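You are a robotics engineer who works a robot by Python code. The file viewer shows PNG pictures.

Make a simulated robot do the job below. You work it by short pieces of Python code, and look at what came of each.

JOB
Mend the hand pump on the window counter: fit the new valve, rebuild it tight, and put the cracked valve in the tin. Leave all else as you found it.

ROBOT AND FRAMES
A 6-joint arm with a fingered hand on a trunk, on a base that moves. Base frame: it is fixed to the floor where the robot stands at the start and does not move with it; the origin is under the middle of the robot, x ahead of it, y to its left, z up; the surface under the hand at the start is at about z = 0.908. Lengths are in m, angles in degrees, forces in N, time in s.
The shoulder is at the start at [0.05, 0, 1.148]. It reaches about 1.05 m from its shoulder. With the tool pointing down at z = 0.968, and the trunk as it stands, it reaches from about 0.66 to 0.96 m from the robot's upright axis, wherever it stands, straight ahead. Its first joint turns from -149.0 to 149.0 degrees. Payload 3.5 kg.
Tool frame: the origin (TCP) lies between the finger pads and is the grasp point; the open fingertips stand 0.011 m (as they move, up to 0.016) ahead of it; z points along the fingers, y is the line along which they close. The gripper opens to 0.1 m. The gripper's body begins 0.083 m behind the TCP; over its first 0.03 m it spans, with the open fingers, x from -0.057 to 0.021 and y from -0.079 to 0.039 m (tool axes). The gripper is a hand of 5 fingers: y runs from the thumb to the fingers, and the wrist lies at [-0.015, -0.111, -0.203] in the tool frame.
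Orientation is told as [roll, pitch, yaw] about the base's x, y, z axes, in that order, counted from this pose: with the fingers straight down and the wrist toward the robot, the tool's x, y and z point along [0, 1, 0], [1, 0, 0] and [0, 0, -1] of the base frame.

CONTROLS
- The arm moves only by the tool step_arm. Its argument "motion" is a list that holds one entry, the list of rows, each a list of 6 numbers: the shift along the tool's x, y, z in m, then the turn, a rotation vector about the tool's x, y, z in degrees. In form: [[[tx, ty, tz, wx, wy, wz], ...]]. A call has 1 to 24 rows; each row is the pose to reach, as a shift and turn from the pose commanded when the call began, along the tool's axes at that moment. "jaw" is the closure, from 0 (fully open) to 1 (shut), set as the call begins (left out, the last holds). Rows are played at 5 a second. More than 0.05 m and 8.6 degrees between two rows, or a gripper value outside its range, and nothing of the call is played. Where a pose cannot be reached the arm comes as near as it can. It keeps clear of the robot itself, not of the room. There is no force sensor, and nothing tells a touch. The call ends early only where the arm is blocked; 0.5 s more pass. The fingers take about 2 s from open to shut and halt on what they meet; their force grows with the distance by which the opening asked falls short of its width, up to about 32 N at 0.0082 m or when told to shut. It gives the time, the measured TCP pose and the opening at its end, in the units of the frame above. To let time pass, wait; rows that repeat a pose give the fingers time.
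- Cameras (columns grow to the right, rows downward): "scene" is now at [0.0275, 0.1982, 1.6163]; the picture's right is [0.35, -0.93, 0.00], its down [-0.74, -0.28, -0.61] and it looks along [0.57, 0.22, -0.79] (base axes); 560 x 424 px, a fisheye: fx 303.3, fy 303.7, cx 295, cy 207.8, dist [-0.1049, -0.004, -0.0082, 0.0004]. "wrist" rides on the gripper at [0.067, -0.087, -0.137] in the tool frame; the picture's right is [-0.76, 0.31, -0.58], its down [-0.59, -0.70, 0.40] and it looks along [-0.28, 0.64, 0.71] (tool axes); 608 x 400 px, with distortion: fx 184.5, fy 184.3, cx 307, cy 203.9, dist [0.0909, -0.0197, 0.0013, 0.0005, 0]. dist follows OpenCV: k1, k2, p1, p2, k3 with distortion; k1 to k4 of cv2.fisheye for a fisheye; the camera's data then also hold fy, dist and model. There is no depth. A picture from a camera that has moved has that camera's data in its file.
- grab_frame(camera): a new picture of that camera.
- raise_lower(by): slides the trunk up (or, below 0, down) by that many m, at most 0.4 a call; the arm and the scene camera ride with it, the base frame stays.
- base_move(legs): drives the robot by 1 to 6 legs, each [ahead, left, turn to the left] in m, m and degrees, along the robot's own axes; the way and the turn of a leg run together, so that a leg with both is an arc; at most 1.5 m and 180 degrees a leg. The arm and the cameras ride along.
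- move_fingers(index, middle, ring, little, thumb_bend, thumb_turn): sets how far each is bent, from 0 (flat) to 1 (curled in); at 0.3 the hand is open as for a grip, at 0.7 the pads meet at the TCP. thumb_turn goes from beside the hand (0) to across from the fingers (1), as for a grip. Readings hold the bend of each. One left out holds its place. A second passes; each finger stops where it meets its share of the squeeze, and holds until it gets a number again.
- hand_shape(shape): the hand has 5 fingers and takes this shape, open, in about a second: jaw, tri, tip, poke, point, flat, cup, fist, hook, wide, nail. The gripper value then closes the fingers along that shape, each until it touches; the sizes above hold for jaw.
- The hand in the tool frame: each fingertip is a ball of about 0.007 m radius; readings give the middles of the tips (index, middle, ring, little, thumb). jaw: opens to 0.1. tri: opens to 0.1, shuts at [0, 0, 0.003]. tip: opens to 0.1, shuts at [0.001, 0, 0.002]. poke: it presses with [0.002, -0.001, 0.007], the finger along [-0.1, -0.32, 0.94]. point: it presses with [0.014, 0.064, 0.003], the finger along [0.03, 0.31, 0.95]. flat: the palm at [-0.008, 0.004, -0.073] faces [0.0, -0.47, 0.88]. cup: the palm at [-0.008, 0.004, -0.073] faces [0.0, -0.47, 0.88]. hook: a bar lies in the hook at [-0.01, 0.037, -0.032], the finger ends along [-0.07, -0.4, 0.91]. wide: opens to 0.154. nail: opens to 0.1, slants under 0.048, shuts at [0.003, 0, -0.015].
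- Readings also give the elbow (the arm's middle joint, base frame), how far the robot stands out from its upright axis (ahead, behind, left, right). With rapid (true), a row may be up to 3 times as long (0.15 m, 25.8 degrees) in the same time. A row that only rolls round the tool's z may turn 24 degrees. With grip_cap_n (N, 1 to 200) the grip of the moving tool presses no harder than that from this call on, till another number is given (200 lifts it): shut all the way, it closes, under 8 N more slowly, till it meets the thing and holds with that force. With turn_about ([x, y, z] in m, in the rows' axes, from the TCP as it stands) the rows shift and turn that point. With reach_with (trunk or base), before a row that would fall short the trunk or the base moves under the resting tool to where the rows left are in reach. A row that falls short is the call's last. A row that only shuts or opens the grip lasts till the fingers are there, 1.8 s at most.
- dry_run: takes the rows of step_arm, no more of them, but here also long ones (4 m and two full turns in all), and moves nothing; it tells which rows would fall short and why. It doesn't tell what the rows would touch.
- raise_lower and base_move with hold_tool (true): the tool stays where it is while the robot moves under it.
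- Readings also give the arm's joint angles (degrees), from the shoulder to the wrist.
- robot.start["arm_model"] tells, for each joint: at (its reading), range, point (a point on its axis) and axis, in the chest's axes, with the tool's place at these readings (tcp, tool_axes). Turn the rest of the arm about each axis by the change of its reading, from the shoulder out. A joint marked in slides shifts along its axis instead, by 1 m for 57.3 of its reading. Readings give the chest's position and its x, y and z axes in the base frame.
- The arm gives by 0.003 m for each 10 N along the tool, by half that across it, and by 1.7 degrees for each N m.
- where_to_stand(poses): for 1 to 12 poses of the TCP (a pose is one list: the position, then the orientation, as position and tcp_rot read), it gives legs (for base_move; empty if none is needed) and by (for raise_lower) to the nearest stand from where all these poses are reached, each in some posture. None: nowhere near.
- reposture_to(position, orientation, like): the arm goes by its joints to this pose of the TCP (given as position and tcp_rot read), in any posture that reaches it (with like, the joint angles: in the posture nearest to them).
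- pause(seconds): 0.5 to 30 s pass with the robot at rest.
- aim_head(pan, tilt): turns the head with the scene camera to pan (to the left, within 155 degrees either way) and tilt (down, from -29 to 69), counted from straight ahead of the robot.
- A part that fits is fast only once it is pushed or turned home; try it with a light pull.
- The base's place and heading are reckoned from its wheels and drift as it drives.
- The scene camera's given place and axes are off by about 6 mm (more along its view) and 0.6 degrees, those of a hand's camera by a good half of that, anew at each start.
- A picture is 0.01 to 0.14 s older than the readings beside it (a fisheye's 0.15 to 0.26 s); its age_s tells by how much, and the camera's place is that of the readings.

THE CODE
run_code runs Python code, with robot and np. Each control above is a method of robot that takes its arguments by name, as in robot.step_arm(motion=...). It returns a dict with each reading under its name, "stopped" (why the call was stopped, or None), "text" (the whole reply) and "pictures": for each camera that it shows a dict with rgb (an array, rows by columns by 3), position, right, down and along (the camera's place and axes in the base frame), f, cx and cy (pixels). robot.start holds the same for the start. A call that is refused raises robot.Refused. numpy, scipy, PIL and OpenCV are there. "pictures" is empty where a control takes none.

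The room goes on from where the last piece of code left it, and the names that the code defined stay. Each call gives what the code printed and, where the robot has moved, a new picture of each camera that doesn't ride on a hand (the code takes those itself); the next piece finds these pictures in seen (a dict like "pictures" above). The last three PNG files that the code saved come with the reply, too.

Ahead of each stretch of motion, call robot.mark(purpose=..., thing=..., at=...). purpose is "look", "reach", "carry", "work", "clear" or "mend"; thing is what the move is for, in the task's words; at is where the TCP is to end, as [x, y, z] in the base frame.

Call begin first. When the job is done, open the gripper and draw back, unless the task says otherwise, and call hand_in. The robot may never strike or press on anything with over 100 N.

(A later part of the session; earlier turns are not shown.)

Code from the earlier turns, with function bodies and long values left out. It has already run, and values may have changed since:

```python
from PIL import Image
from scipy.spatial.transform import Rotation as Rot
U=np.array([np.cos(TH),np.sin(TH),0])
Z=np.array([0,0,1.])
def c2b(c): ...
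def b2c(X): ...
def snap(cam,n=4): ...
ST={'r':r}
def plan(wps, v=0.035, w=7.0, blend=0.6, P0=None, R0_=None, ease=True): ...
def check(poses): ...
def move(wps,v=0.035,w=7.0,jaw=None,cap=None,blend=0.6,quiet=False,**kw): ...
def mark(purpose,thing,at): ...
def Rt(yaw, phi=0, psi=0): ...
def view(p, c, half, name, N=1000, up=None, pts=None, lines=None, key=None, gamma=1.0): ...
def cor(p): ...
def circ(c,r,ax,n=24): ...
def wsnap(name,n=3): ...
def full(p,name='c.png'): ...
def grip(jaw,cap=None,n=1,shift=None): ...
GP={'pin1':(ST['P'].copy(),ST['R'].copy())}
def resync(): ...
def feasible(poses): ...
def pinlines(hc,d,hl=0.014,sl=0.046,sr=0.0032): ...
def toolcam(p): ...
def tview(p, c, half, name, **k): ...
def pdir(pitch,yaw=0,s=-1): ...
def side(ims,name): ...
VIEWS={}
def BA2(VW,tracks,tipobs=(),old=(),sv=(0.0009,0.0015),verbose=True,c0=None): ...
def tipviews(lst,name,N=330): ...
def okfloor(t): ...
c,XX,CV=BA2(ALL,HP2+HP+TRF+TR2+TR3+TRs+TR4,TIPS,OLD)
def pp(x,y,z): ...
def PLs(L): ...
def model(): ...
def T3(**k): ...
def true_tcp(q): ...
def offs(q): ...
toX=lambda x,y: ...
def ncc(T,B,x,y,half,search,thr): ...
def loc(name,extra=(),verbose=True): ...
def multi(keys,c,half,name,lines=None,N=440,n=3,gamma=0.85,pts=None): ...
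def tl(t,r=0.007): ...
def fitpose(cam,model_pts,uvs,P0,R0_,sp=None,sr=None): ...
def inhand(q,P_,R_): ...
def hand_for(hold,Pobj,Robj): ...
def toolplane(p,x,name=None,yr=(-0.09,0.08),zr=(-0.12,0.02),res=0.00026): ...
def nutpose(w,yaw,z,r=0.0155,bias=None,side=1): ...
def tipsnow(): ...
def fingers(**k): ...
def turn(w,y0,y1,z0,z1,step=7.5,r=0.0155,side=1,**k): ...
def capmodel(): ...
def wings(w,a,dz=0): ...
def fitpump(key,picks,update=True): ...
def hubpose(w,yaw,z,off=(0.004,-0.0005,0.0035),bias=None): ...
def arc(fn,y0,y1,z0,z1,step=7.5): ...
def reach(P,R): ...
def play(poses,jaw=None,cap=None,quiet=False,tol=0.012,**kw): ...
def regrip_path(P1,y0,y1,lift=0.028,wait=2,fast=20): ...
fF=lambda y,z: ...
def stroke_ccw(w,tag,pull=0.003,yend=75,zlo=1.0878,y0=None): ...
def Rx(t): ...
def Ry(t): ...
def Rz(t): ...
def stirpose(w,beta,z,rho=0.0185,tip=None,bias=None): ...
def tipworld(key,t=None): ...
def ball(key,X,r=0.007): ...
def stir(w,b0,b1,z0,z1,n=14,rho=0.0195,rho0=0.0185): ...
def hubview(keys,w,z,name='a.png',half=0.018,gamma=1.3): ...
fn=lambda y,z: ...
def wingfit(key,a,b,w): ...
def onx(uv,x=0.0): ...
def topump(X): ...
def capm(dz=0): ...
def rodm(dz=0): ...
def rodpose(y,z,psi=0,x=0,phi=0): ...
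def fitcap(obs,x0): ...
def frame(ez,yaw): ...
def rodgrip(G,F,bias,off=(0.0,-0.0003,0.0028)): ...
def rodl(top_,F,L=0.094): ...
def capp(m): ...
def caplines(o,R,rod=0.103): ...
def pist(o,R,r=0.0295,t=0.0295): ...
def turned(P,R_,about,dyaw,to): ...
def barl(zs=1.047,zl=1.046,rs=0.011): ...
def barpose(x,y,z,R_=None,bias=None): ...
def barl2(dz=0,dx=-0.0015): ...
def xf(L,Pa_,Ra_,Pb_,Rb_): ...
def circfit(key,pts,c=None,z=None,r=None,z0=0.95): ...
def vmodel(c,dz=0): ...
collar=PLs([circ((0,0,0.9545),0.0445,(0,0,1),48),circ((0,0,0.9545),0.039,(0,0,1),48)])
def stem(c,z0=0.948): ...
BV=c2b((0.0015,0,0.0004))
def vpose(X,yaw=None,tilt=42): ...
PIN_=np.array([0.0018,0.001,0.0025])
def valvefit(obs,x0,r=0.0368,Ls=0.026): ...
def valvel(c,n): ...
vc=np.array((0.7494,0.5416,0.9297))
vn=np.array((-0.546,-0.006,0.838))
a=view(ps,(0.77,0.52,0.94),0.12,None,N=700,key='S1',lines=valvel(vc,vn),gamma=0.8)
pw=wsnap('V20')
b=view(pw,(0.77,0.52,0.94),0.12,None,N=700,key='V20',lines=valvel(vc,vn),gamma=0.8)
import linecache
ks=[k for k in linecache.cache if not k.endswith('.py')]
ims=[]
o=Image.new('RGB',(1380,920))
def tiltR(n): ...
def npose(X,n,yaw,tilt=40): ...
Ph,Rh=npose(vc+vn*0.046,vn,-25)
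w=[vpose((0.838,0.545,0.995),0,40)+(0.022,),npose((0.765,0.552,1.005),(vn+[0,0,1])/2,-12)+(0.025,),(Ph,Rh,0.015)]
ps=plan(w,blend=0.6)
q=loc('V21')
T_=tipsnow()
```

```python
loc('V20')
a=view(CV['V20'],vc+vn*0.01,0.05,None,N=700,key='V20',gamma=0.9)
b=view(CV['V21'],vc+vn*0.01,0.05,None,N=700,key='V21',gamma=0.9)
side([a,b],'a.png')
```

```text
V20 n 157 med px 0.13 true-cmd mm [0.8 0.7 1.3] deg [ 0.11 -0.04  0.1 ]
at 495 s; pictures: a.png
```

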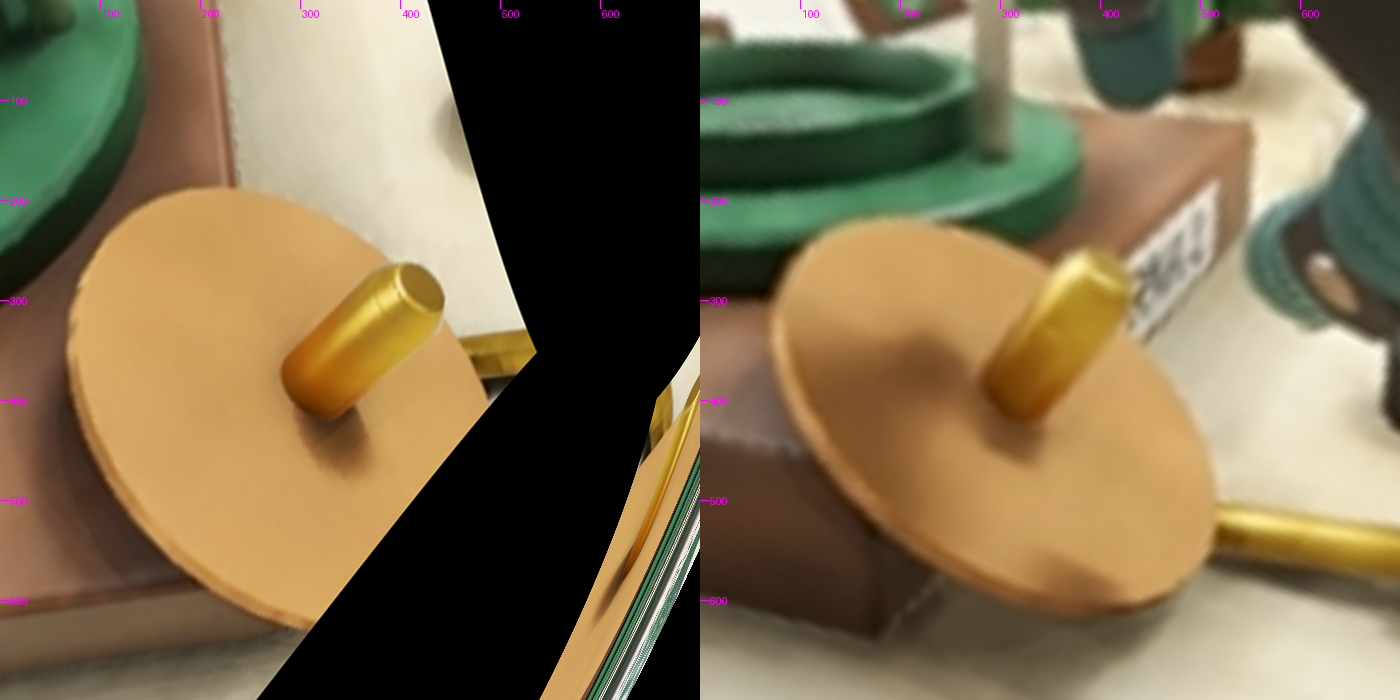

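```python
obs=[('V20',[(75,330),(110,235),(160,198),(220,188),(290,200),(360,234),(465,350),(487,398),(92,430),(150,530),(230,594),(300,620)],(420,288),(320,385)),
     ('V21',[(78,310),(100,255),(150,222),(210,217),(280,232),(330,256),(440,345),(490,420),(513,490),(500,560),(440,600),(330,596),(220,545),(130,450)],(404,270),(320,394))]
vc2,vn2=valvefit(obs,[*vc,vn[0]/vn[2],vn[1]/vn[2]])
print(T3(V20=(420,288),V21=(404,270)),T3(V20=(320,385),V21=(320,394)))
print([tipworld('V21',t) for t in T_[[0,4]]])
print(b2c(ST['R'][:,0]),b2c(ST['R'][:,1]),b2c(ST['R'][:,2]))
```

```text
c [0.7495 0.5426 0.9305] n [-0.5698 -0.0077  0.8218] tilt 34.7 res [-0.2 -0.3 -0.1 -0.2  0.1  0.7  0.4  0.3  0.   0.5  0.  -0.6 -0.5  0.
  0.1 -0.2  0.9 -0.5 -0.1 -0.4 -0.2 -0.   0.4  0.1 -0.5 -1.1 -0.8 -0.6
 -0.6  0.   0.8 -0.1  0.  -0.3  0.7 -0.2  0.5 -1. ]
(array([0.7351, 0.5423, 0.9521]), np.float64(1.5)) (array([0.7485, 0.5423, 0.9305]), np.float64(0.2))
[array([0.7372, 0.5326, 0.9781]), array([0.7082, 0.5501, 0.96  ])]
[ 0.6209  0.6975 -0.3577] [ 0.7601 -0.4242  0.4922] [ 0.1916 -0.5775 -0.7936]
at 495 s; pictures: none, as the robot has not moved
```

```python
vc=np.array([0.7490,0.5425,0.9305]);vn=np.array([-0.548,-0.008,0.836])
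Xp=vc+vn*0.014
PIN_=np.array([0.001,0.0,0.0027])
Pg=c2b(Xp)-Rh@PIN_-c2b((0.0013,0.0004,0.0016))
move([(Pg+c2b(vn)*0.010,Rh,0.011),(Pg,Rh,0.006)],jaw=0.79,quiet=True)
r=grip(1.0,6)
snap('wrist',1);wsnap('V22');q=loc('V22');T_=tipsnow();print(T_[[0,4]],[tipworld('V22',t)-Xp for t in T_[[0,4]]])
view(q,vc+vn*0.012,0.05,'a.png',N=900,key='V22',gamma=0.9,lines=valvel(vc,vn)+[ball('V22',tipworld('V22',t)) for t in T_[[0,4]]])
```

```text
t 498.0 tcp(c) [0.7385 0.5444 0.943 ] err mm [-0.4  1.5 -0.1] rot err [-0.1 -0.1 -0.2] gap 0.0171 stop None q [-42.0, 76.4, 0.0, 9.1, -70.6, -86.2, 80.8] chestz 1.2061
tips [[0.0015, 0.0121, 0.0031], [-0.008, -0.0152, -0.0395], [-0.0222, -0.0187, -0.0466], [-0.0302, -0.0179, -0.0563], [0.0, -0.0102, 0.0019]] bend [0.67, 0.95, 0.97, 1.0, 0.67, 1.0]
V22 cam-cmd mm [2.4 1.  1.3] deg [-0.07 -0.05 -0.  ]
V22 n 306 med px 0.14 true-cmd mm [1.2 0.2 1.5] deg [-0.18 -0.04 -0.14]
[[ 0.002   0.0122  0.003 ]
 [ 0.0009 -0.01    0.0011]] [array([ 0.0099, -0.0049,  0.0053]), array([-0.008 ,  0.0049, -0.0038])]
at 498 s; pictures: scene, a.png
```

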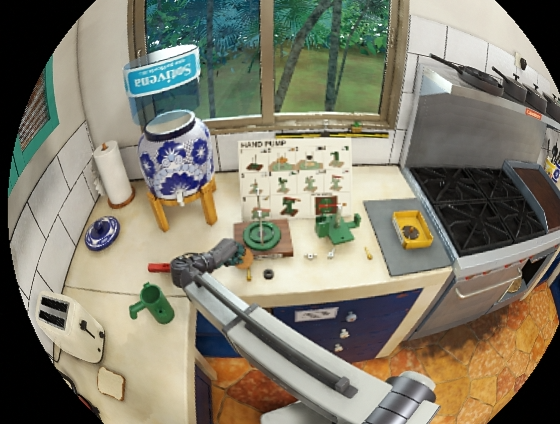

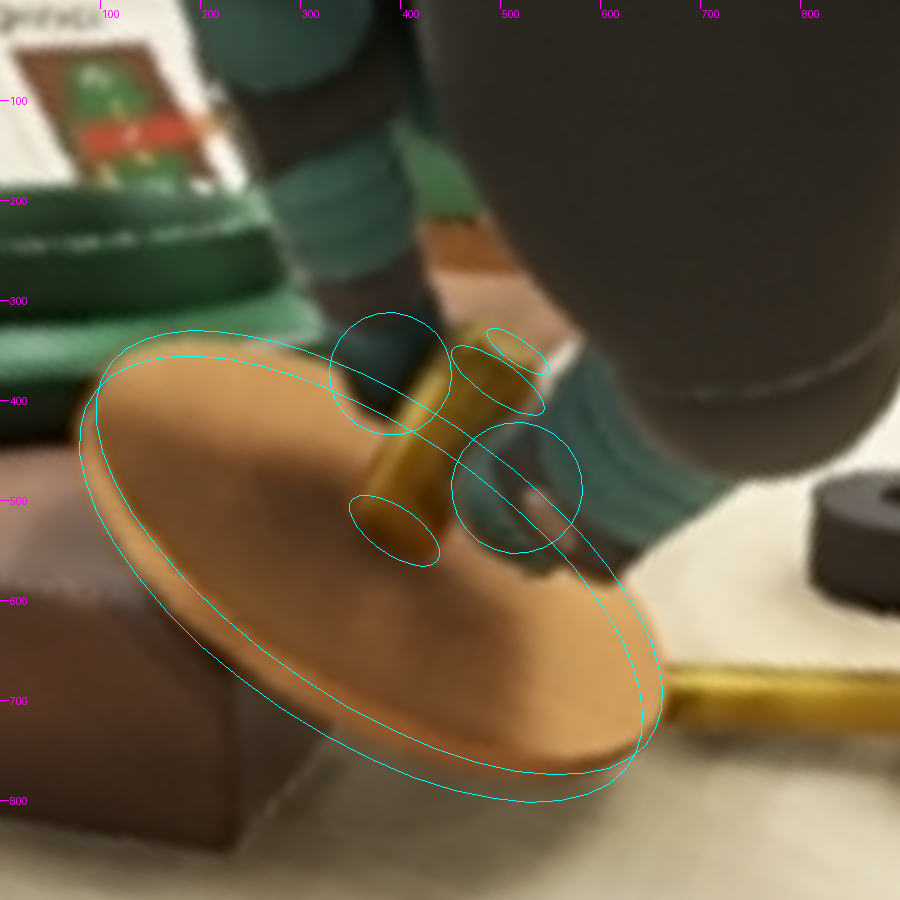

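```python
SEAT=np.r_[pp(-0.001,-0.0007,0)[:2],0.948]
print(SEAT)
BV=c2b((0.0012,0.0005,0.0012))
Pe,Re=vpose(SEAT+[0,0,0.014],0,40)
mark('carry','new valve, into its seat',Pe)
w=[(Pg+Z*0.008+c2b(vn)*0.004,Rh,0.008),npose((0.765,0.548,0.982),(vn+[0,0,1])/2,-13)+(0.022,),vpose((0.836,0.54,0.990),0,40)+(0.028,),vpose(SEAT+[0,0.002,0.036],0,40)+(0.018,)]
ps=plan(w,blend=0.7);print(check(ps));r=play(ps);print(r['fingertips'])
wsnap('V23',2);q=loc('V23');T_=tipsnow();print(T_[[0,4]])
X_=(tipworld('V23',T_[0])+tipworld('V23',T_[4]))/2;print(X_)
view(q,pp(0,0,0.965),0.055,'a.png',N=1000,key='V23',gamma=0.8,lines=collar+valvel(SEAT+[0,0.002,0.022],np.array([0,0,1.])))
```

```text
[0.8391 0.4727 0.948 ]
rows 13; pan -42..-28 lift 77..86 slide 8.9..11.9 r4 -71..-51 pitch -86..-70 r6 26..81
t 501.0 tcp(c) [0.8377 0.4767 0.9854] err mm [-0.2  1.5 -0.1] rot err [ 0.   0.  -0.2] gap 0.0171 stop None q [-28.4, 85.3, 0.0, 10.7, -51.4, -69.9, 25.8] chestz 1.2061
[[0.0015, 0.0121, 0.0031], [-0.0086, -0.0144, -0.0492], [-0.0229, -0.0186, -0.0551], [-0.0316, -0.0174, -0.0637], [0.0, -0.0102, 0.0019]]
V23 cam-cmd mm [1.3 0.8 1.9] deg [ 0.07 -0.02 -0.03]
V23 n 153 med px 0.15 true-cmd mm [1.7 0.4 1.1] deg [ 0.03 -0.04 -0.14]
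[[ 0.0009  0.0129  0.0025]
 [-0.     -0.0092  0.002 ]]
[0.8414 0.4745 0.9846]
at 501 s; pictures: scene, a.png
```

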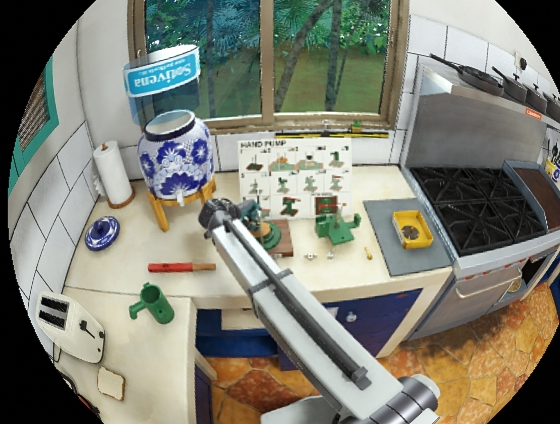

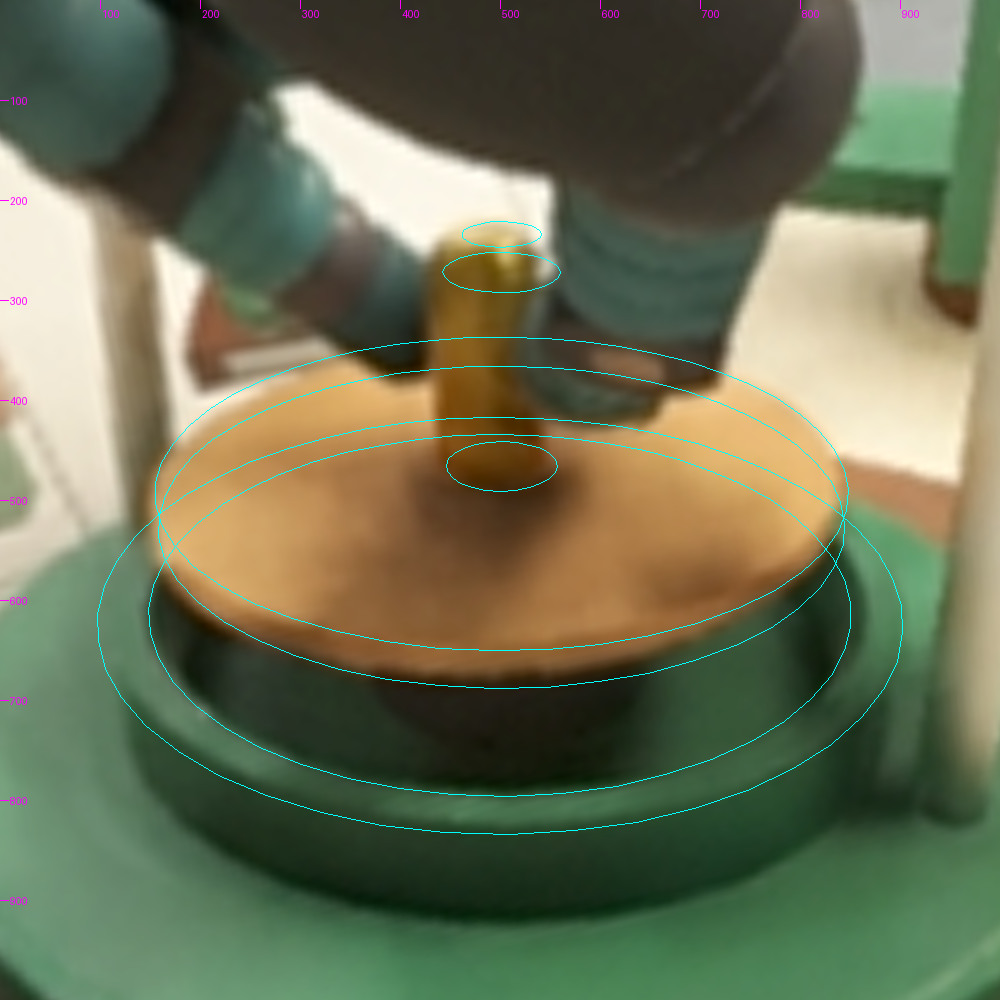

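```python
cc,zz,rr=circfit('V23',[(103,620),(135,700),(250,785),(400,822),(520,828),(650,812),(800,760),(890,690),(915,620),(885,545)],z=0.9545)
cc2,_,_=circfit('V23',[(152,615),(185,690),(290,760),(420,790),(520,793),(650,778),(790,722),(850,665),(868,610)],z=0.9545)
obs=[('V23',[(146,495),(175,430),(260,378),(330,356),(750,385),(815,430),(842,480),(820,535),(740,590),(600,632),(450,642),(300,622),(200,580)],(484,236),(492,462))]
c_,n_=valvefit(obs,[*(SEAT+[0,0.002,0.022]),0,0])
```

```text
c [0.8402 0.4718] pump [ 0.0001 -0.0017] z 0.9545 r 0.0451 res [-0.2 -0.2  0.5  0.2  0.  -0.4 -0.4  0.1  0.3 -0. ]
c [0.84  0.472] pump [-0.0001 -0.0015] z 0.9545 r 0.0399 res [-0.3 -0.   0.5  0.2 -0.2 -0.2 -0.2 -0.   0.3]
c [0.8403 0.4751 0.9703] n [0.0173 0.0004 0.9999] tilt 1.0 res [-0.2  0.1  0.2  0.1 -0.2  0.   0.5  0.2 -0.3 -0.2 -0.1  0.2  0.2  0.6
  0.3  0.2 -0.   0.1 -0.2]
at 501 s; pictures: none, as the robot has not moved
```

```python
Pa=ST['P']+c2b((-0.0003,-0.0028,0));Ra=ST['R'].copy()
r=play([(Pa-Z*d,Ra) for d in (0.003,0.009,0.014,0.018,0.021,0.0222)]);print(r['fingertips'])
wsnap('V24',2);q=loc('V24')
view(q,pp(0,0,0.958),0.055,'a.png',N=1000,key='V24',gamma=0.8,lines=collar+valvel(np.array([0.840,0.4723,0.948]),np.array([0,0,1.])))
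```

```text
t 502.6 tcp(c) [0.8392 0.4734 0.9636] err mm [1.6 1.  0.3] rot err [-0.1 -0.2 -0.3] gap 0.0171 stop None q [-28.1, 83.3, 0.0, 10.7, -52.1, -68.6, 27.4] chestz 1.2061
[[0.0015, 0.0121, 0.0031], [-0.0086, -0.0144, -0.0492], [-0.0229, -0.0186, -0.0551], [-0.0316, -0.0174, -0.0637], [0.0, -0.0102, 0.0019]]
V24 cam-cmd mm [1.4 1.1 0.7] deg [ 0.04 -0.17 -0.13]
V24 n 155 med px 0.14 true-cmd mm [1.8 0.2 0.6] deg [-0.07 -0.12 -0.22]
at 503 s; pictures: scene, a.png
```

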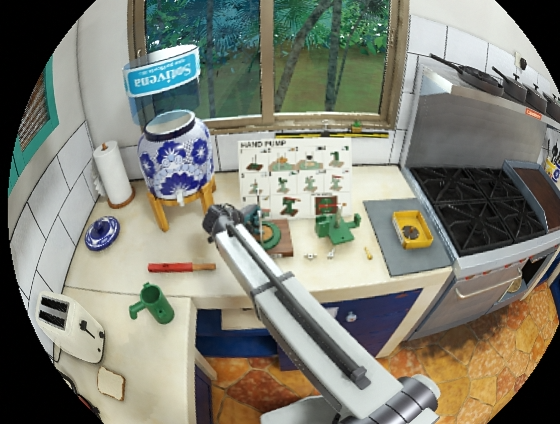

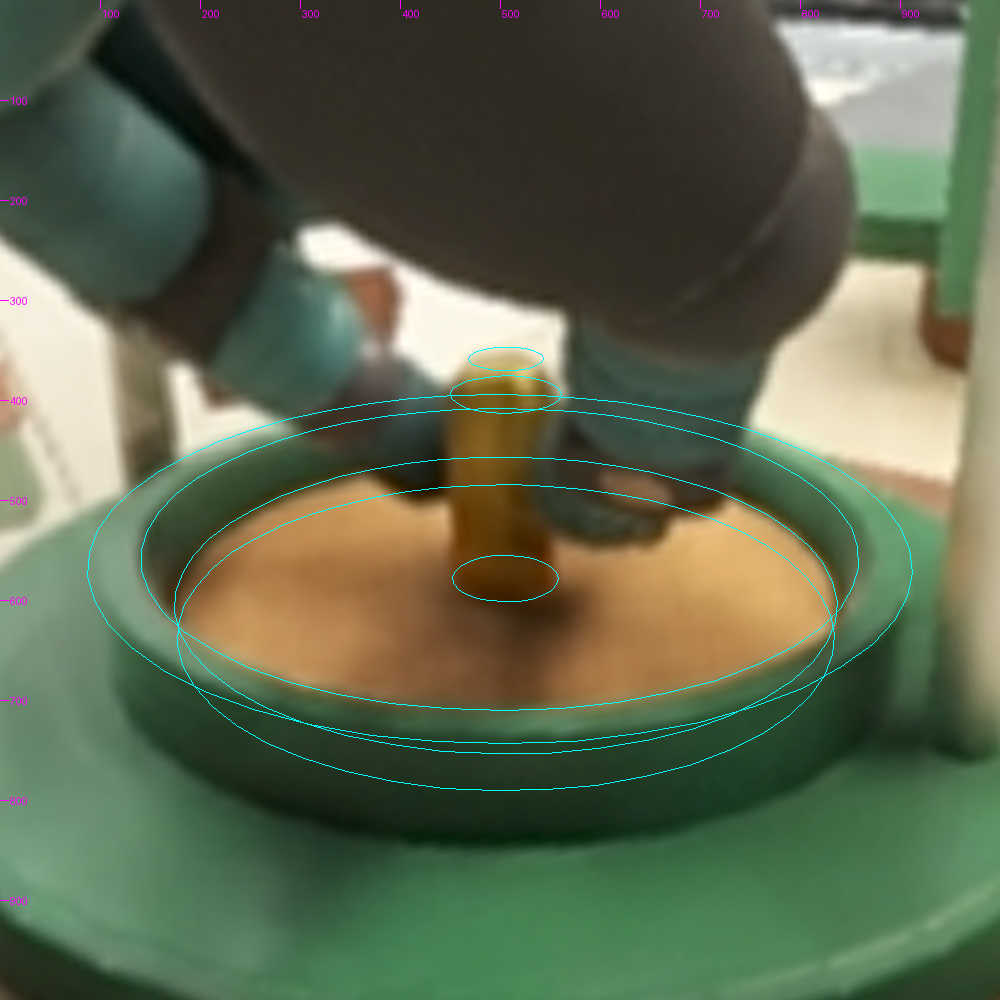

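```python
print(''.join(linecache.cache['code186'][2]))
Pa=ST['P']-Z*0.0004
mark('clear','new valve',Pa+Z*0.03)
play([(Pa,Ra)]*2,jaw=0.76,quiet=True)
wsnap('V25',2);loc('V25')
Pw,Rw=GP['wt_down']
mark('reach','valve weight',Pw)
w=[(Pa+c2b((0,0.012,0.026)),Ra,0.016),(Pa+c2b((-0.004,0.062,0.028)),Ra,0.028),(Pw+c2b((0.03,0.06,0.065)),Rw,0.034),(Pw+c2b((0,0.005,0.024)),Rw,0.022)]
ps=plan(w,blend=0.7);print(check(ps))
play(ps[:5],quiet=True);wsnap('V26',2);loc('V26');r=play(ps[5:],jaw=0.59)
snap('wrist',1);wsnap('V27');q=loc('V27');T_=tipsnow();print(T_[[0,4]],[tipworld('V27',t) for t in T_[[0,4]]])
def wtl(c,z0): return [circ((c[0],c[1],z0+z),r_,(0,0,1),36) for z,r_ in ((0.0125,0.017),(0,0.017),(0.0125,0.007))]
a=view(CV['V26'],pp(0,0,0.958),0.055,None,N=660,key='V26',gamma=0.8,lines=valvel(np.array([0.840,0.4723,0.948]),np.array([0,0,1.])))
b=view(q,np.array([0.694,0.4605,0.918]),0.045,None,N=660,key='V27',gamma=0.7,lines=wtl((0.694,0.4605),0.9035))
side([a,b],'a.png')
```

```text
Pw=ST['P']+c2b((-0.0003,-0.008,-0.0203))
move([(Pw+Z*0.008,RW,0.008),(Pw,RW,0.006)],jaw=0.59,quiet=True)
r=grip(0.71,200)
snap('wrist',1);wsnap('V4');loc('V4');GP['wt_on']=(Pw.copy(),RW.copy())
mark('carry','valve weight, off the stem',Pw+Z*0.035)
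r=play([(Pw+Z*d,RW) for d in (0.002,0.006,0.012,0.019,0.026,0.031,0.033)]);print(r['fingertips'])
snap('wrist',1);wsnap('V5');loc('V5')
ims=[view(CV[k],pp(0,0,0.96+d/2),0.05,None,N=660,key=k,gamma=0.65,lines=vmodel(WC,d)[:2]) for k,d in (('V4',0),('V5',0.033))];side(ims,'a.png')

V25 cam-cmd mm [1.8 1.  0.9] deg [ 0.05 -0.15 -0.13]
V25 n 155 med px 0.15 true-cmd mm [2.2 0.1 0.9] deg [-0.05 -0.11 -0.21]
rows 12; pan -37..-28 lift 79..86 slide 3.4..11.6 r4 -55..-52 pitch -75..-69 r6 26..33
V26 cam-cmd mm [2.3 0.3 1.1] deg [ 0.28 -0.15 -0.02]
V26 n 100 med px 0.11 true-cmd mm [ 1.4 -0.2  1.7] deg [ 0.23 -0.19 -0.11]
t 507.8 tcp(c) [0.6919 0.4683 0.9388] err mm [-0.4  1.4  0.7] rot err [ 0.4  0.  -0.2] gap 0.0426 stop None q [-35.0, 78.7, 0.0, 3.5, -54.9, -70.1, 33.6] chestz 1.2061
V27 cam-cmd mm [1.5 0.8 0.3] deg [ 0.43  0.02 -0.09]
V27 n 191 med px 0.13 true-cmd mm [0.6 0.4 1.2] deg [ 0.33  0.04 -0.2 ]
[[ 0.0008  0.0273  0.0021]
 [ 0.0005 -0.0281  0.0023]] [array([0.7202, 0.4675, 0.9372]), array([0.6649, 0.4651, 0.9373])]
at 508 s; pictures: scene, a.png
```

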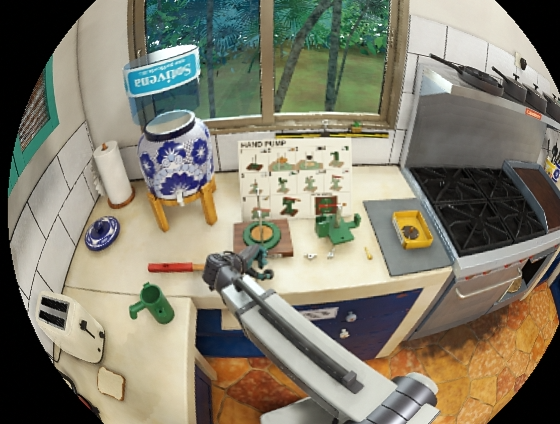

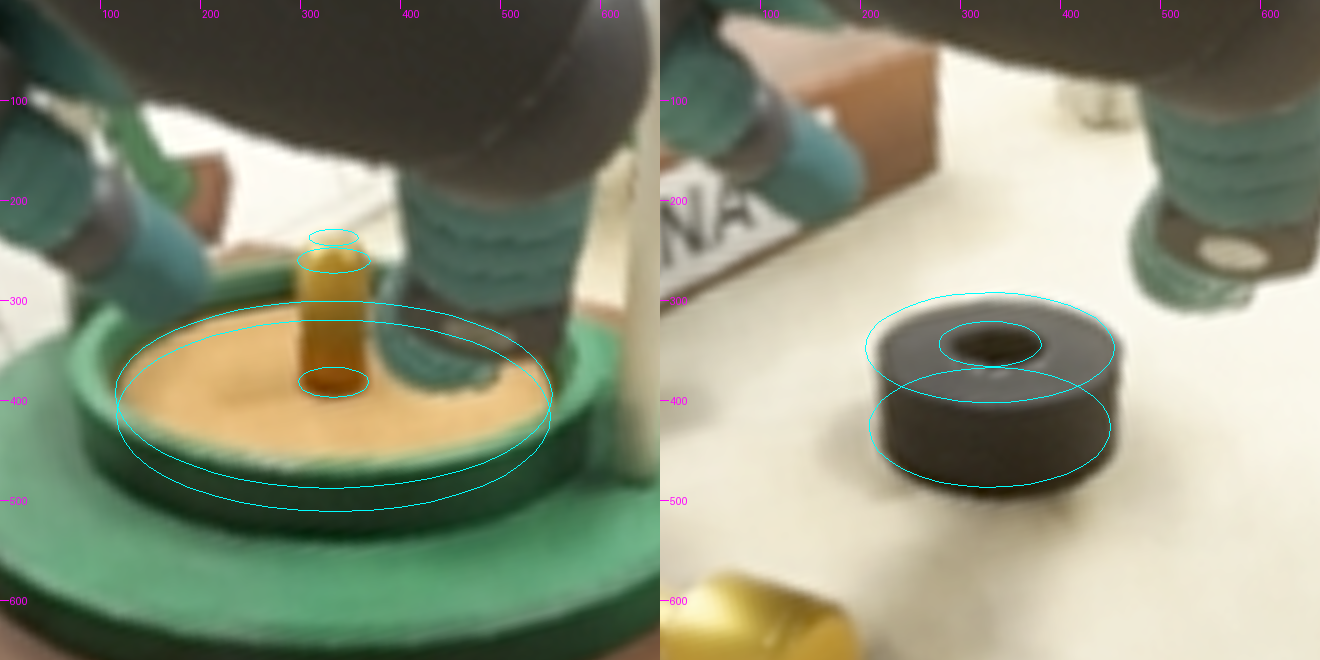

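```python
cw,_,rw=circfit('V27',[(217,352),(240,322),(300,301),(370,301),(440,323),(462,353),(435,386),(370,404),(300,403),(240,384)],z=0.9155)
tc_=(tipworld('V27',T_[0])+tipworld('V27',T_[4]))/2
Pw2=ST['P']+c2b(np.r_[cw,0.9128]-tc_);print(b2c(Pw2),b2c(Pw))
move([(Pw2+Z*0.008,Rw,0.009),(Pw2,Rw,0.006)],quiet=True)
r=grip(1.0,7)
wsnap('V28',2);q=loc('V28');T_=tipsnow();print(T_[[0,4]],[tipworld('V28',t) for t in T_[[0,4]]])
view(q,np.r_[cw,0.912],0.04,'a.png',N=800,key='V28',gamma=0.7,lines=wtl(cw,0.9035))
```

```text
c [0.6926 0.4603] pump [-0.1478 -0.0071] z 0.9155 r 0.0165 res [ 0.1 -0.1  0.1 -0.2 -0.   0.2  0.  -0.2 -0.1  0.1]
[0.6924 0.4609 0.9136] [0.6923 0.4619 0.9141]
t 510.5 tcp(c) [0.6926 0.4612 0.9155] err mm [0.2 0.3 1.9] rot err [ 0.4  0.  -0.2] gap 0.0284 stop None q [-34.4, 76.2, 0.0, 3.6, -55.7, -68.2, 35.5] chestz 1.2061
tips [[0.0, 0.0222, 0.0045], [-0.0091, -0.0133, -0.0376], [-0.0232, -0.0182, -0.0454], [-0.0325, -0.0181, -0.0544], [0.0005, -0.0201, 0.0032]] bend [0.56, 0.95, 0.96, 0.99, 0.6, 1.0]
V28 cam-cmd mm [ 0.8 -0.4  1.4] deg [ 0.26 -0.03 -0.17]
V28 n 188 med px 0.13 true-cmd mm [ 1.2 -0.1  1.8] deg [ 0.3   0.02 -0.26]
[[ 0.0003  0.0238  0.0033]
 [ 0.0008 -0.0195  0.0029]] [array([0.7175, 0.4597, 0.9128]), array([0.6742, 0.4587, 0.9128])]
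at 511 s; pictures: scene, a.png
```

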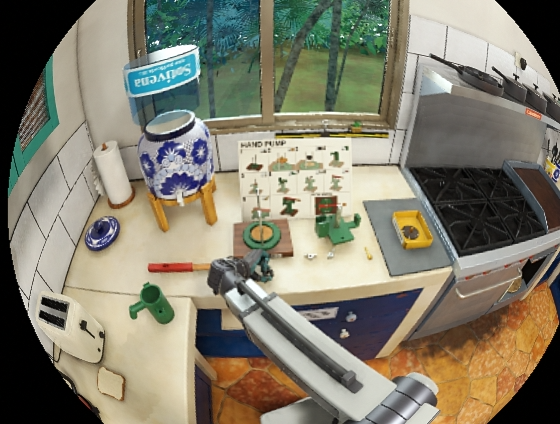

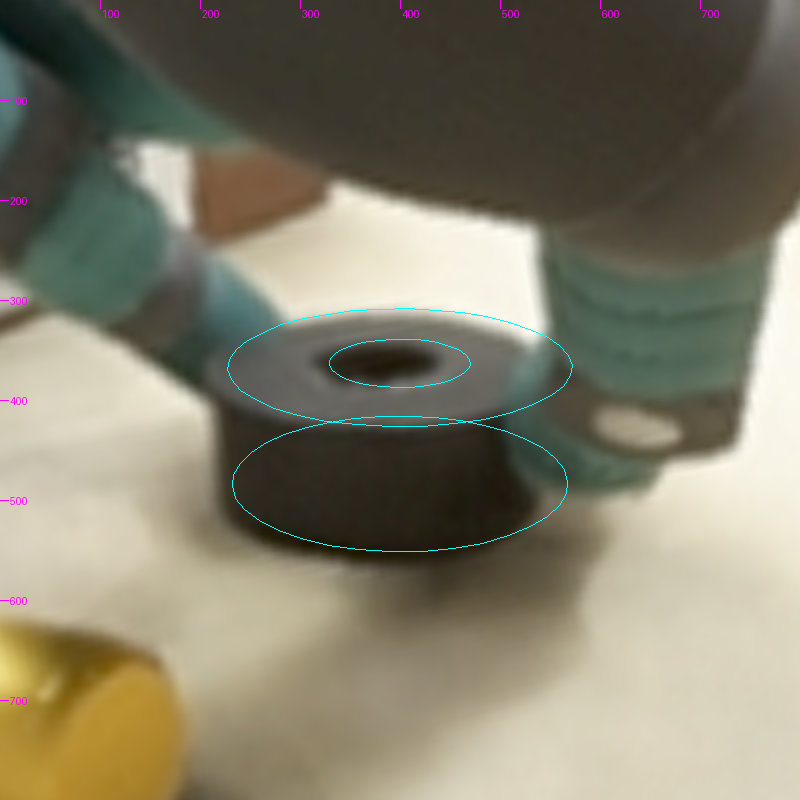

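```python
cw2,_,_=circfit('V28',[(207,372),(235,343),(300,322),(380,316),(460,322),(520,340),(235,402),(300,422),(380,429),(460,423)],z=0.9155,r=0.0165)
P28,R28=true_tcp(CV['V28'])
STEM=np.array([0.840,0.4723])
Pt=ST['P']+c2b(np.r_[STEM-cw2,0.948-0.9035])-c2b((0.0005,0.0002,-0.0006))
mark('carry','valve weight, onto the stem',Pt)
Ph_=Pt+Z*0.031
w=[(ST['P']+Z*0.022,Rw,0.012),(Ph_+c2b((-0.105,0.058,-0.004)),Rw,0.03),(Ph_+c2b((-0.004,0.058,0.006)),Rw,0.03),(Ph_+c2b((0,0.008,0.005)),Rw,0.02),(Ph_,Rw,0.008)]
ps=plan(w,blend=0.7);print(check(ps));r=play(ps);print(r['fingertips'])
wsnap('V29',2);q=loc('V29');P_,R_=true_tcp(q)
Lw=xf(wtl(cw2,0.9035),P28,R28,P_,R_);print(np.mean(Lw[1][:-1],0))
view(q,np.r_[STEM,0.973],0.04,'a.png',N=900,key='V29',gamma=0.7,lines=Lw+valvel(np.r_[STEM,0.948],np.array([0,0,1.])))
```

```text
c [0.6944 0.4615] pump [-0.146 -0.006] z 0.9155 r 0.0165 res [ 0.4  0.1 -0.1 -0.4 -0.1  0.2 -0.1 -0.3 -0.2  0.2]
rows 14; pan -37..-28 lift 76..86 slide 3.3..11.3 r4 -56..-53 pitch -75..-68 r6 23..35
t 513.7 tcp(c) [0.839  0.4701 0.9898] err mm [ 1.5 -1.4  0.1] rot err [-0.2 -0.  -0.3] gap 0.0279 stop None q [-28.2, 85.2, 0.0, 10.3, -52.6, -68.7, 23.5] chestz 1.2061
[[-0.0001, 0.0221, 0.0035], [-0.008, -0.0152, -0.0487], [-0.0232, -0.0186, -0.0551], [-0.0325, -0.0163, -0.0629], [-0.0002, -0.0206, 0.0012]]
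V29 cam-cmd mm [ 2.1 -1.2  0.6] deg [-0.04  0.12 -0.19]
V29 n 147 med px 0.13 true-cmd mm [ 2.1 -1.3  1. ] deg [-0.11  0.09 -0.26]
[0.8403 0.4709 0.9787]
at 514 s; pictures: scene, a.png
```

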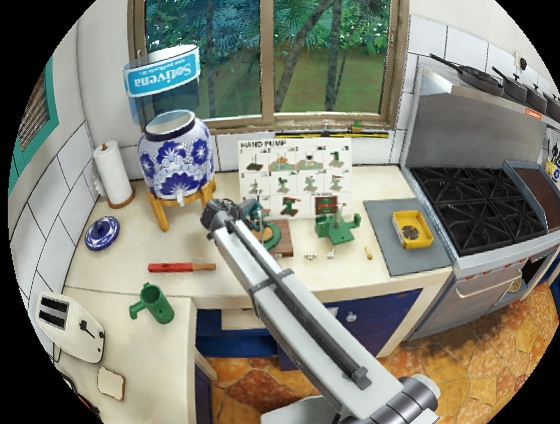

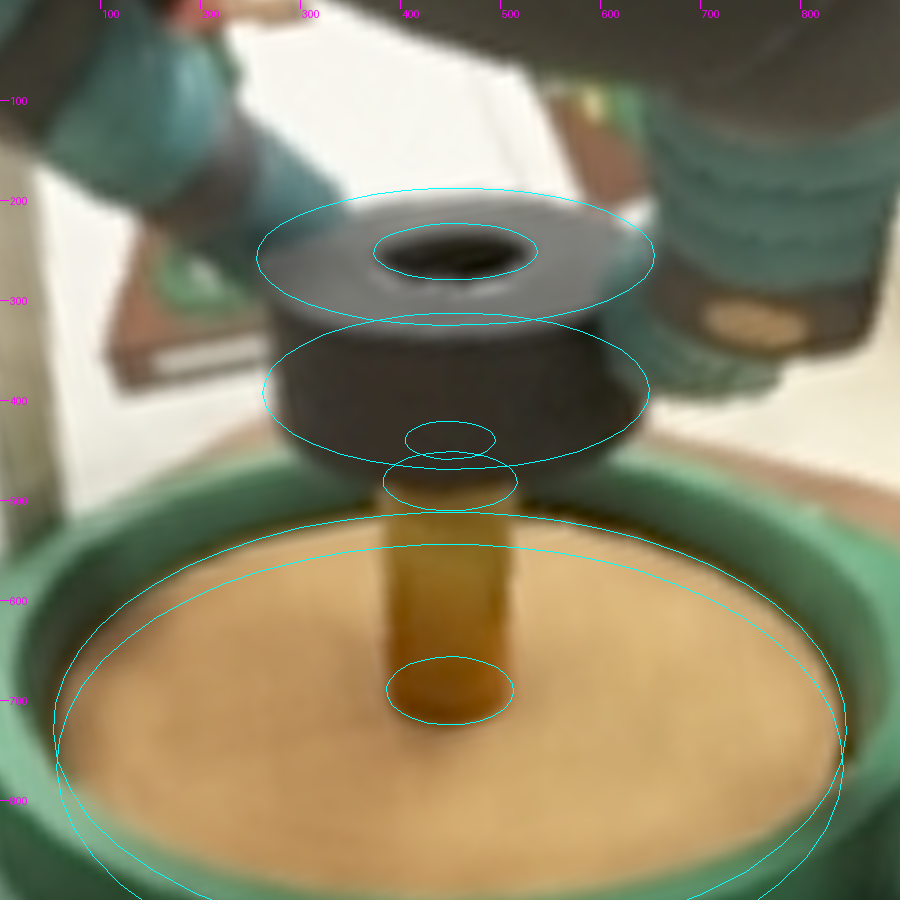

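```python
Pa=ST['P']+c2b((0.0002,0.0012,0))
r=play([(Pa-Z*d,Rw) for d in (0.001,0.004,0.008,0.012,0.015)]);print(r['fingertips'])
wsnap('V30',2);q=loc('V30');P_,R_=true_tcp(q)
Lw=xf(wtl(cw2,0.9025),P28,R28,P_,R_);print(np.mean(Lw[1][:-1],0))
view(q,np.r_[STEM,0.965],0.04,'a.png',N=800,key='V30',gamma=0.7,lines=Lw+valvel(np.r_[STEM,0.948],np.array([0,0,1.])))
```

```text
t 515.1 tcp(c) [0.8388 0.4727 0.9745] err mm [ 1.1 -0.  -0.2] rot err [-0.2 -0.  -0.3] gap 0.0279 stop None q [-28.4, 83.9, 0.0, 10.5, -53.1, -68.0, 24.8] chestz 1.2061
[[-0.0001, 0.0221, 0.0035], [-0.008, -0.0152, -0.0487], [-0.0232, -0.0186, -0.0551], [-0.0325, -0.0163, -0.0629], [-0.0002, -0.0206, 0.0012]]
V30 cam-cmd mm [2.3 1.3 0.5] deg [-0.07  0.01 -0.2 ]
V30 n 148 med px 0.15 true-cmd mm [2.5 0.  0.3] deg [-0.15  0.06 -0.3 ]
[0.841  0.4734 0.9621]
at 515 s; pictures: scene, a.png
```

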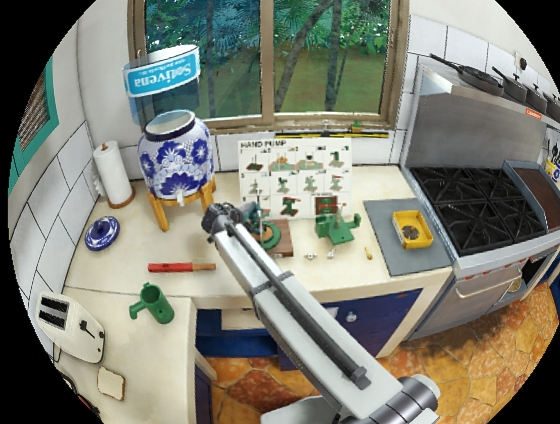

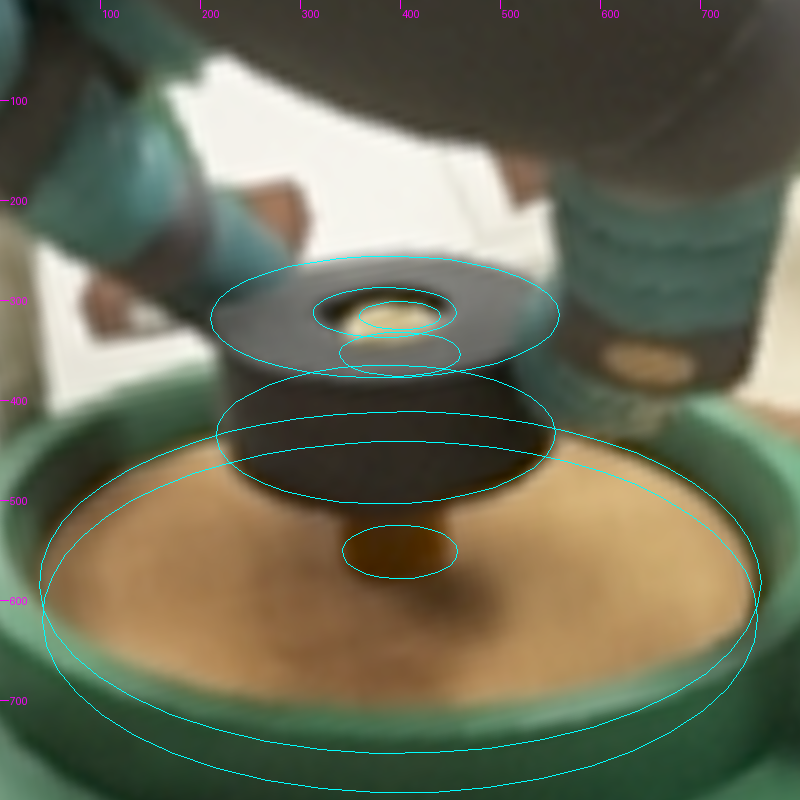

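```python
Pa=ST['P']+c2b((-0.0007,-0.0006,0))
r=play([(Pa-Z*d,Rw) for d in (0.004,0.009,0.0125,0.0137)],quiet=True);Pa=ST['P'].copy()
mark('clear','valve weight',Pa+c2b((0,0.06,0.04)))
play([(Pa,Rw)]*2,jaw=0.59,quiet=True)
wsnap('V31',2);q=loc('V31')
view(q,np.r_[STEM,0.958],0.05,'a.png',N=800,key='V31',gamma=0.7,lines=wtl(STEM,0.948)+valvel(np.r_[STEM,0.948],np.array([0,0,1.])))
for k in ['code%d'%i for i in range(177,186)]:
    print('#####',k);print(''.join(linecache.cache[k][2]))
```

```text
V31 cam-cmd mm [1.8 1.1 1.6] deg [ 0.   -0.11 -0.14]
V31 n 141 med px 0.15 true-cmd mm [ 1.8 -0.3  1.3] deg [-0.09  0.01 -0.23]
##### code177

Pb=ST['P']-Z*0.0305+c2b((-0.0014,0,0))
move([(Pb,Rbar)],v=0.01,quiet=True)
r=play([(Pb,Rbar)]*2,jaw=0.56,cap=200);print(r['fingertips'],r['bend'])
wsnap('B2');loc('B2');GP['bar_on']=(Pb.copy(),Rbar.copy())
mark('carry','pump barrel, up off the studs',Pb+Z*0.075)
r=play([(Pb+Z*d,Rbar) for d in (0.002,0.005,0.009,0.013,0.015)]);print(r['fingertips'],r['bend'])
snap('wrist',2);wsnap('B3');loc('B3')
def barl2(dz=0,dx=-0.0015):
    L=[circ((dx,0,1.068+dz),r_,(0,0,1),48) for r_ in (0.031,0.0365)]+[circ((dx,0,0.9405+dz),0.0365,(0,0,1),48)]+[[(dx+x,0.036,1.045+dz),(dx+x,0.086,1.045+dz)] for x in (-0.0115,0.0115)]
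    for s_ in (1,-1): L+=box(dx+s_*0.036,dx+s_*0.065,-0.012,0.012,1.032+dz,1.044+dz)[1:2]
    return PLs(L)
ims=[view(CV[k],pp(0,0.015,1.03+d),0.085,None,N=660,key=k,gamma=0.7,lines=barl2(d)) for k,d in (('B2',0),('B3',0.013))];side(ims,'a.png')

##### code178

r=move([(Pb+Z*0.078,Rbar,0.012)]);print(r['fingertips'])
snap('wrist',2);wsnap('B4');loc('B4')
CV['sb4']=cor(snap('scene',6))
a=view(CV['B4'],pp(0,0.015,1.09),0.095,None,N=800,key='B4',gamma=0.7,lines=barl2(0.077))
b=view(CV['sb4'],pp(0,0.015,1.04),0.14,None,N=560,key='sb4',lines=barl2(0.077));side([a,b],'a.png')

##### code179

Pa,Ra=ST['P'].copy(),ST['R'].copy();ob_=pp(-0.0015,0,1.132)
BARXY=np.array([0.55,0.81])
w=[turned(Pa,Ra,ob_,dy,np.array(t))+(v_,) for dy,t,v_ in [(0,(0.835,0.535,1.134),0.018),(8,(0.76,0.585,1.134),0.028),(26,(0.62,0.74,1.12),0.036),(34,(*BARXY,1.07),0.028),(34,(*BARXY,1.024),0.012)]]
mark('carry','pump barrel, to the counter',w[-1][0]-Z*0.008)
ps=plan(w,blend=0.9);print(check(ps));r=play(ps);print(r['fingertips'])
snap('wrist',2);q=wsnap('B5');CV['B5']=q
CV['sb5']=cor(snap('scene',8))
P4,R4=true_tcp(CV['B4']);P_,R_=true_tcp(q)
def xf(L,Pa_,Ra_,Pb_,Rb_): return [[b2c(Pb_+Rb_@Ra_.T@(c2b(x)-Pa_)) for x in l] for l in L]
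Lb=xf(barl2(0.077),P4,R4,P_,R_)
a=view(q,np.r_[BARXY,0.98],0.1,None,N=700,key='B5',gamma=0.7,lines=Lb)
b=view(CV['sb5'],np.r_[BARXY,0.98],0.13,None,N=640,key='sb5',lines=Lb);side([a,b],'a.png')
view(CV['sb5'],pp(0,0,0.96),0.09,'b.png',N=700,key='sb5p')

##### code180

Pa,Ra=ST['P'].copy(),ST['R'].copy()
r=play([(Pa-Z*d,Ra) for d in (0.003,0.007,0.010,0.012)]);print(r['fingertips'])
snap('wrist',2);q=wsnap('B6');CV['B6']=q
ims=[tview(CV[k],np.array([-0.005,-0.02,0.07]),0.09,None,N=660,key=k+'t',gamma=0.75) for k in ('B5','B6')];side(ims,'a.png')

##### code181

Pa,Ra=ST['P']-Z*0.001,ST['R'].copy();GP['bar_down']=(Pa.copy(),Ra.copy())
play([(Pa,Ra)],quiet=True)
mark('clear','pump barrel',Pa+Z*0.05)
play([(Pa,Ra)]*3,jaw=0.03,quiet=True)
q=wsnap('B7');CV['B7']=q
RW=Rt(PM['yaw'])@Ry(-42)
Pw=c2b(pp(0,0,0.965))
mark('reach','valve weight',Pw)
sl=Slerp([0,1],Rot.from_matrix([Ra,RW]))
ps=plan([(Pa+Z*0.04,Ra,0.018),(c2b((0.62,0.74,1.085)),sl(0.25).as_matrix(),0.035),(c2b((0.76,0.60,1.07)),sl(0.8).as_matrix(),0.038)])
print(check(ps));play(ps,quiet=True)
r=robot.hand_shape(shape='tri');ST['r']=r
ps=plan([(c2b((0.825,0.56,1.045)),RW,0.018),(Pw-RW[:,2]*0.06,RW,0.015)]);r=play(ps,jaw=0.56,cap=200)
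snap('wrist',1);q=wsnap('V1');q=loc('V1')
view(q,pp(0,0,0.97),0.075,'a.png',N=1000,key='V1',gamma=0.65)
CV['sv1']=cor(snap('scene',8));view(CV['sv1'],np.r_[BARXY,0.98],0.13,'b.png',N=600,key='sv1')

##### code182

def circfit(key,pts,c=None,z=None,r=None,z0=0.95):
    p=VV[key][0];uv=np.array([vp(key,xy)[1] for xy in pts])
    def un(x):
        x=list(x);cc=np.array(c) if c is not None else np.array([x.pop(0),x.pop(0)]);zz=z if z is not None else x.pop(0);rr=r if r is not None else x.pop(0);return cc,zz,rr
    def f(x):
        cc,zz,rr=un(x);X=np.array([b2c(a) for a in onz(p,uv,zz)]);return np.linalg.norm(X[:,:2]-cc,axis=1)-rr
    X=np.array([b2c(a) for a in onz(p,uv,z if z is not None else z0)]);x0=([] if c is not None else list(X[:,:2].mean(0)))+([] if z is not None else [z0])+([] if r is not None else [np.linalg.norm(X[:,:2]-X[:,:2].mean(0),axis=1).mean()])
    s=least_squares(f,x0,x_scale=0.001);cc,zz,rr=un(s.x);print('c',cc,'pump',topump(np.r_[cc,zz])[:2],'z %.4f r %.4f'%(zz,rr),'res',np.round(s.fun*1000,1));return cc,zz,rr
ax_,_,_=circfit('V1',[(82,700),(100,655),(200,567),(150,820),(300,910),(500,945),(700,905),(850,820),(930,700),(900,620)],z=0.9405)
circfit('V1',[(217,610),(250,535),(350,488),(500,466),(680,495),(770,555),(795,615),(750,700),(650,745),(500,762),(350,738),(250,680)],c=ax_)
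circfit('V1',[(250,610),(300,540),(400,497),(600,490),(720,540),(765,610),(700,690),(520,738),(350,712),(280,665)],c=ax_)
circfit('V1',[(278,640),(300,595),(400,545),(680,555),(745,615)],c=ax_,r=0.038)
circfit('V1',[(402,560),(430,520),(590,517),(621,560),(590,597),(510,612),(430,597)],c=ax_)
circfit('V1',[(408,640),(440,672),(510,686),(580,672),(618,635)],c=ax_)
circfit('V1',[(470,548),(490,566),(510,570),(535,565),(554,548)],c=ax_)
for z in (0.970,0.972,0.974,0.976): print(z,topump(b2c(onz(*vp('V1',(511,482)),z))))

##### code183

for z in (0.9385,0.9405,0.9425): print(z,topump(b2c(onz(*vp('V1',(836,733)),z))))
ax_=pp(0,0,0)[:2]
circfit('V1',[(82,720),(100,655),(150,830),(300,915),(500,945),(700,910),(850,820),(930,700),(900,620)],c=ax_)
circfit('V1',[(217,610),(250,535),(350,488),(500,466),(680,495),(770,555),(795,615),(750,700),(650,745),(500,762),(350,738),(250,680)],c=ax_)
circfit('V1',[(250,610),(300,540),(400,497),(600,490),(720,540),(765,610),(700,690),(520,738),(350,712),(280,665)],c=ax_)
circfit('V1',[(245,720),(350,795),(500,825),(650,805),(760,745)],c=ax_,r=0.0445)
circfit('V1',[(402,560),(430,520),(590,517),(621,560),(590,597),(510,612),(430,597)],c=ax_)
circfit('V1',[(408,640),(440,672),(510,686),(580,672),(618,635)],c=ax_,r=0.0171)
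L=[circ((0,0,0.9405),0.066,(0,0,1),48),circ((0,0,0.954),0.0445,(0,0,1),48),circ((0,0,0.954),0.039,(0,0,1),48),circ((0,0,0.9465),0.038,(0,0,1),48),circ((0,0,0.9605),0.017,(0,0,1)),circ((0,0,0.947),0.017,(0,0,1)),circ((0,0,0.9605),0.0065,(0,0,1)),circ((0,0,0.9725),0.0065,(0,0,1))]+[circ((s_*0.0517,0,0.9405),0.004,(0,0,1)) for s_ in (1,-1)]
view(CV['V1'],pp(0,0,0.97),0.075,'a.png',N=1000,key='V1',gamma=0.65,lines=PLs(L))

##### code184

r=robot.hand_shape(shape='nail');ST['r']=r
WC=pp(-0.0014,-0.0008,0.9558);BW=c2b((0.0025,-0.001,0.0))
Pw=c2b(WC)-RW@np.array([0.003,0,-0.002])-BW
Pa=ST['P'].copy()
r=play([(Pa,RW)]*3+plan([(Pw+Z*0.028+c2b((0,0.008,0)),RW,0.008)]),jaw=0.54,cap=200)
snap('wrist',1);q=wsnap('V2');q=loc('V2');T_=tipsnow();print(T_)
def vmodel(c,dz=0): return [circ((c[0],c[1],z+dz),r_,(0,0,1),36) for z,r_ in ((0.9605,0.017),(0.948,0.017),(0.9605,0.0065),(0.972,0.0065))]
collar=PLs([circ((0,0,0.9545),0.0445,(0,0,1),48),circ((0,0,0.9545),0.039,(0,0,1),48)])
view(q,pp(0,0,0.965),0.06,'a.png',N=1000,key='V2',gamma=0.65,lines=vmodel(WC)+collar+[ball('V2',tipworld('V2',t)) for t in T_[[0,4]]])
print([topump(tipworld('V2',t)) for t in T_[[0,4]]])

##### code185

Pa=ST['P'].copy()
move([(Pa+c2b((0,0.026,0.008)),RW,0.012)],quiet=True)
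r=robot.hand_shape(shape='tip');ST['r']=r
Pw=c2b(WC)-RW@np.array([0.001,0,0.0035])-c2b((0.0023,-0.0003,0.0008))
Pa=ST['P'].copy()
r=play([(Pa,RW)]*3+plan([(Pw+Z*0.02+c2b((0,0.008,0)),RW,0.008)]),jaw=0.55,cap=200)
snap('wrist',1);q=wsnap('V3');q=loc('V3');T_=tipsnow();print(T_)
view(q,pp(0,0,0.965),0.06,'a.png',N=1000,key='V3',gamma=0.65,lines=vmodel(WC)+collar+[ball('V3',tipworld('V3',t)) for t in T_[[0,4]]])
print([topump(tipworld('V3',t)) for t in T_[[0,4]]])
at 518 s; pictures: scene, a.png
```

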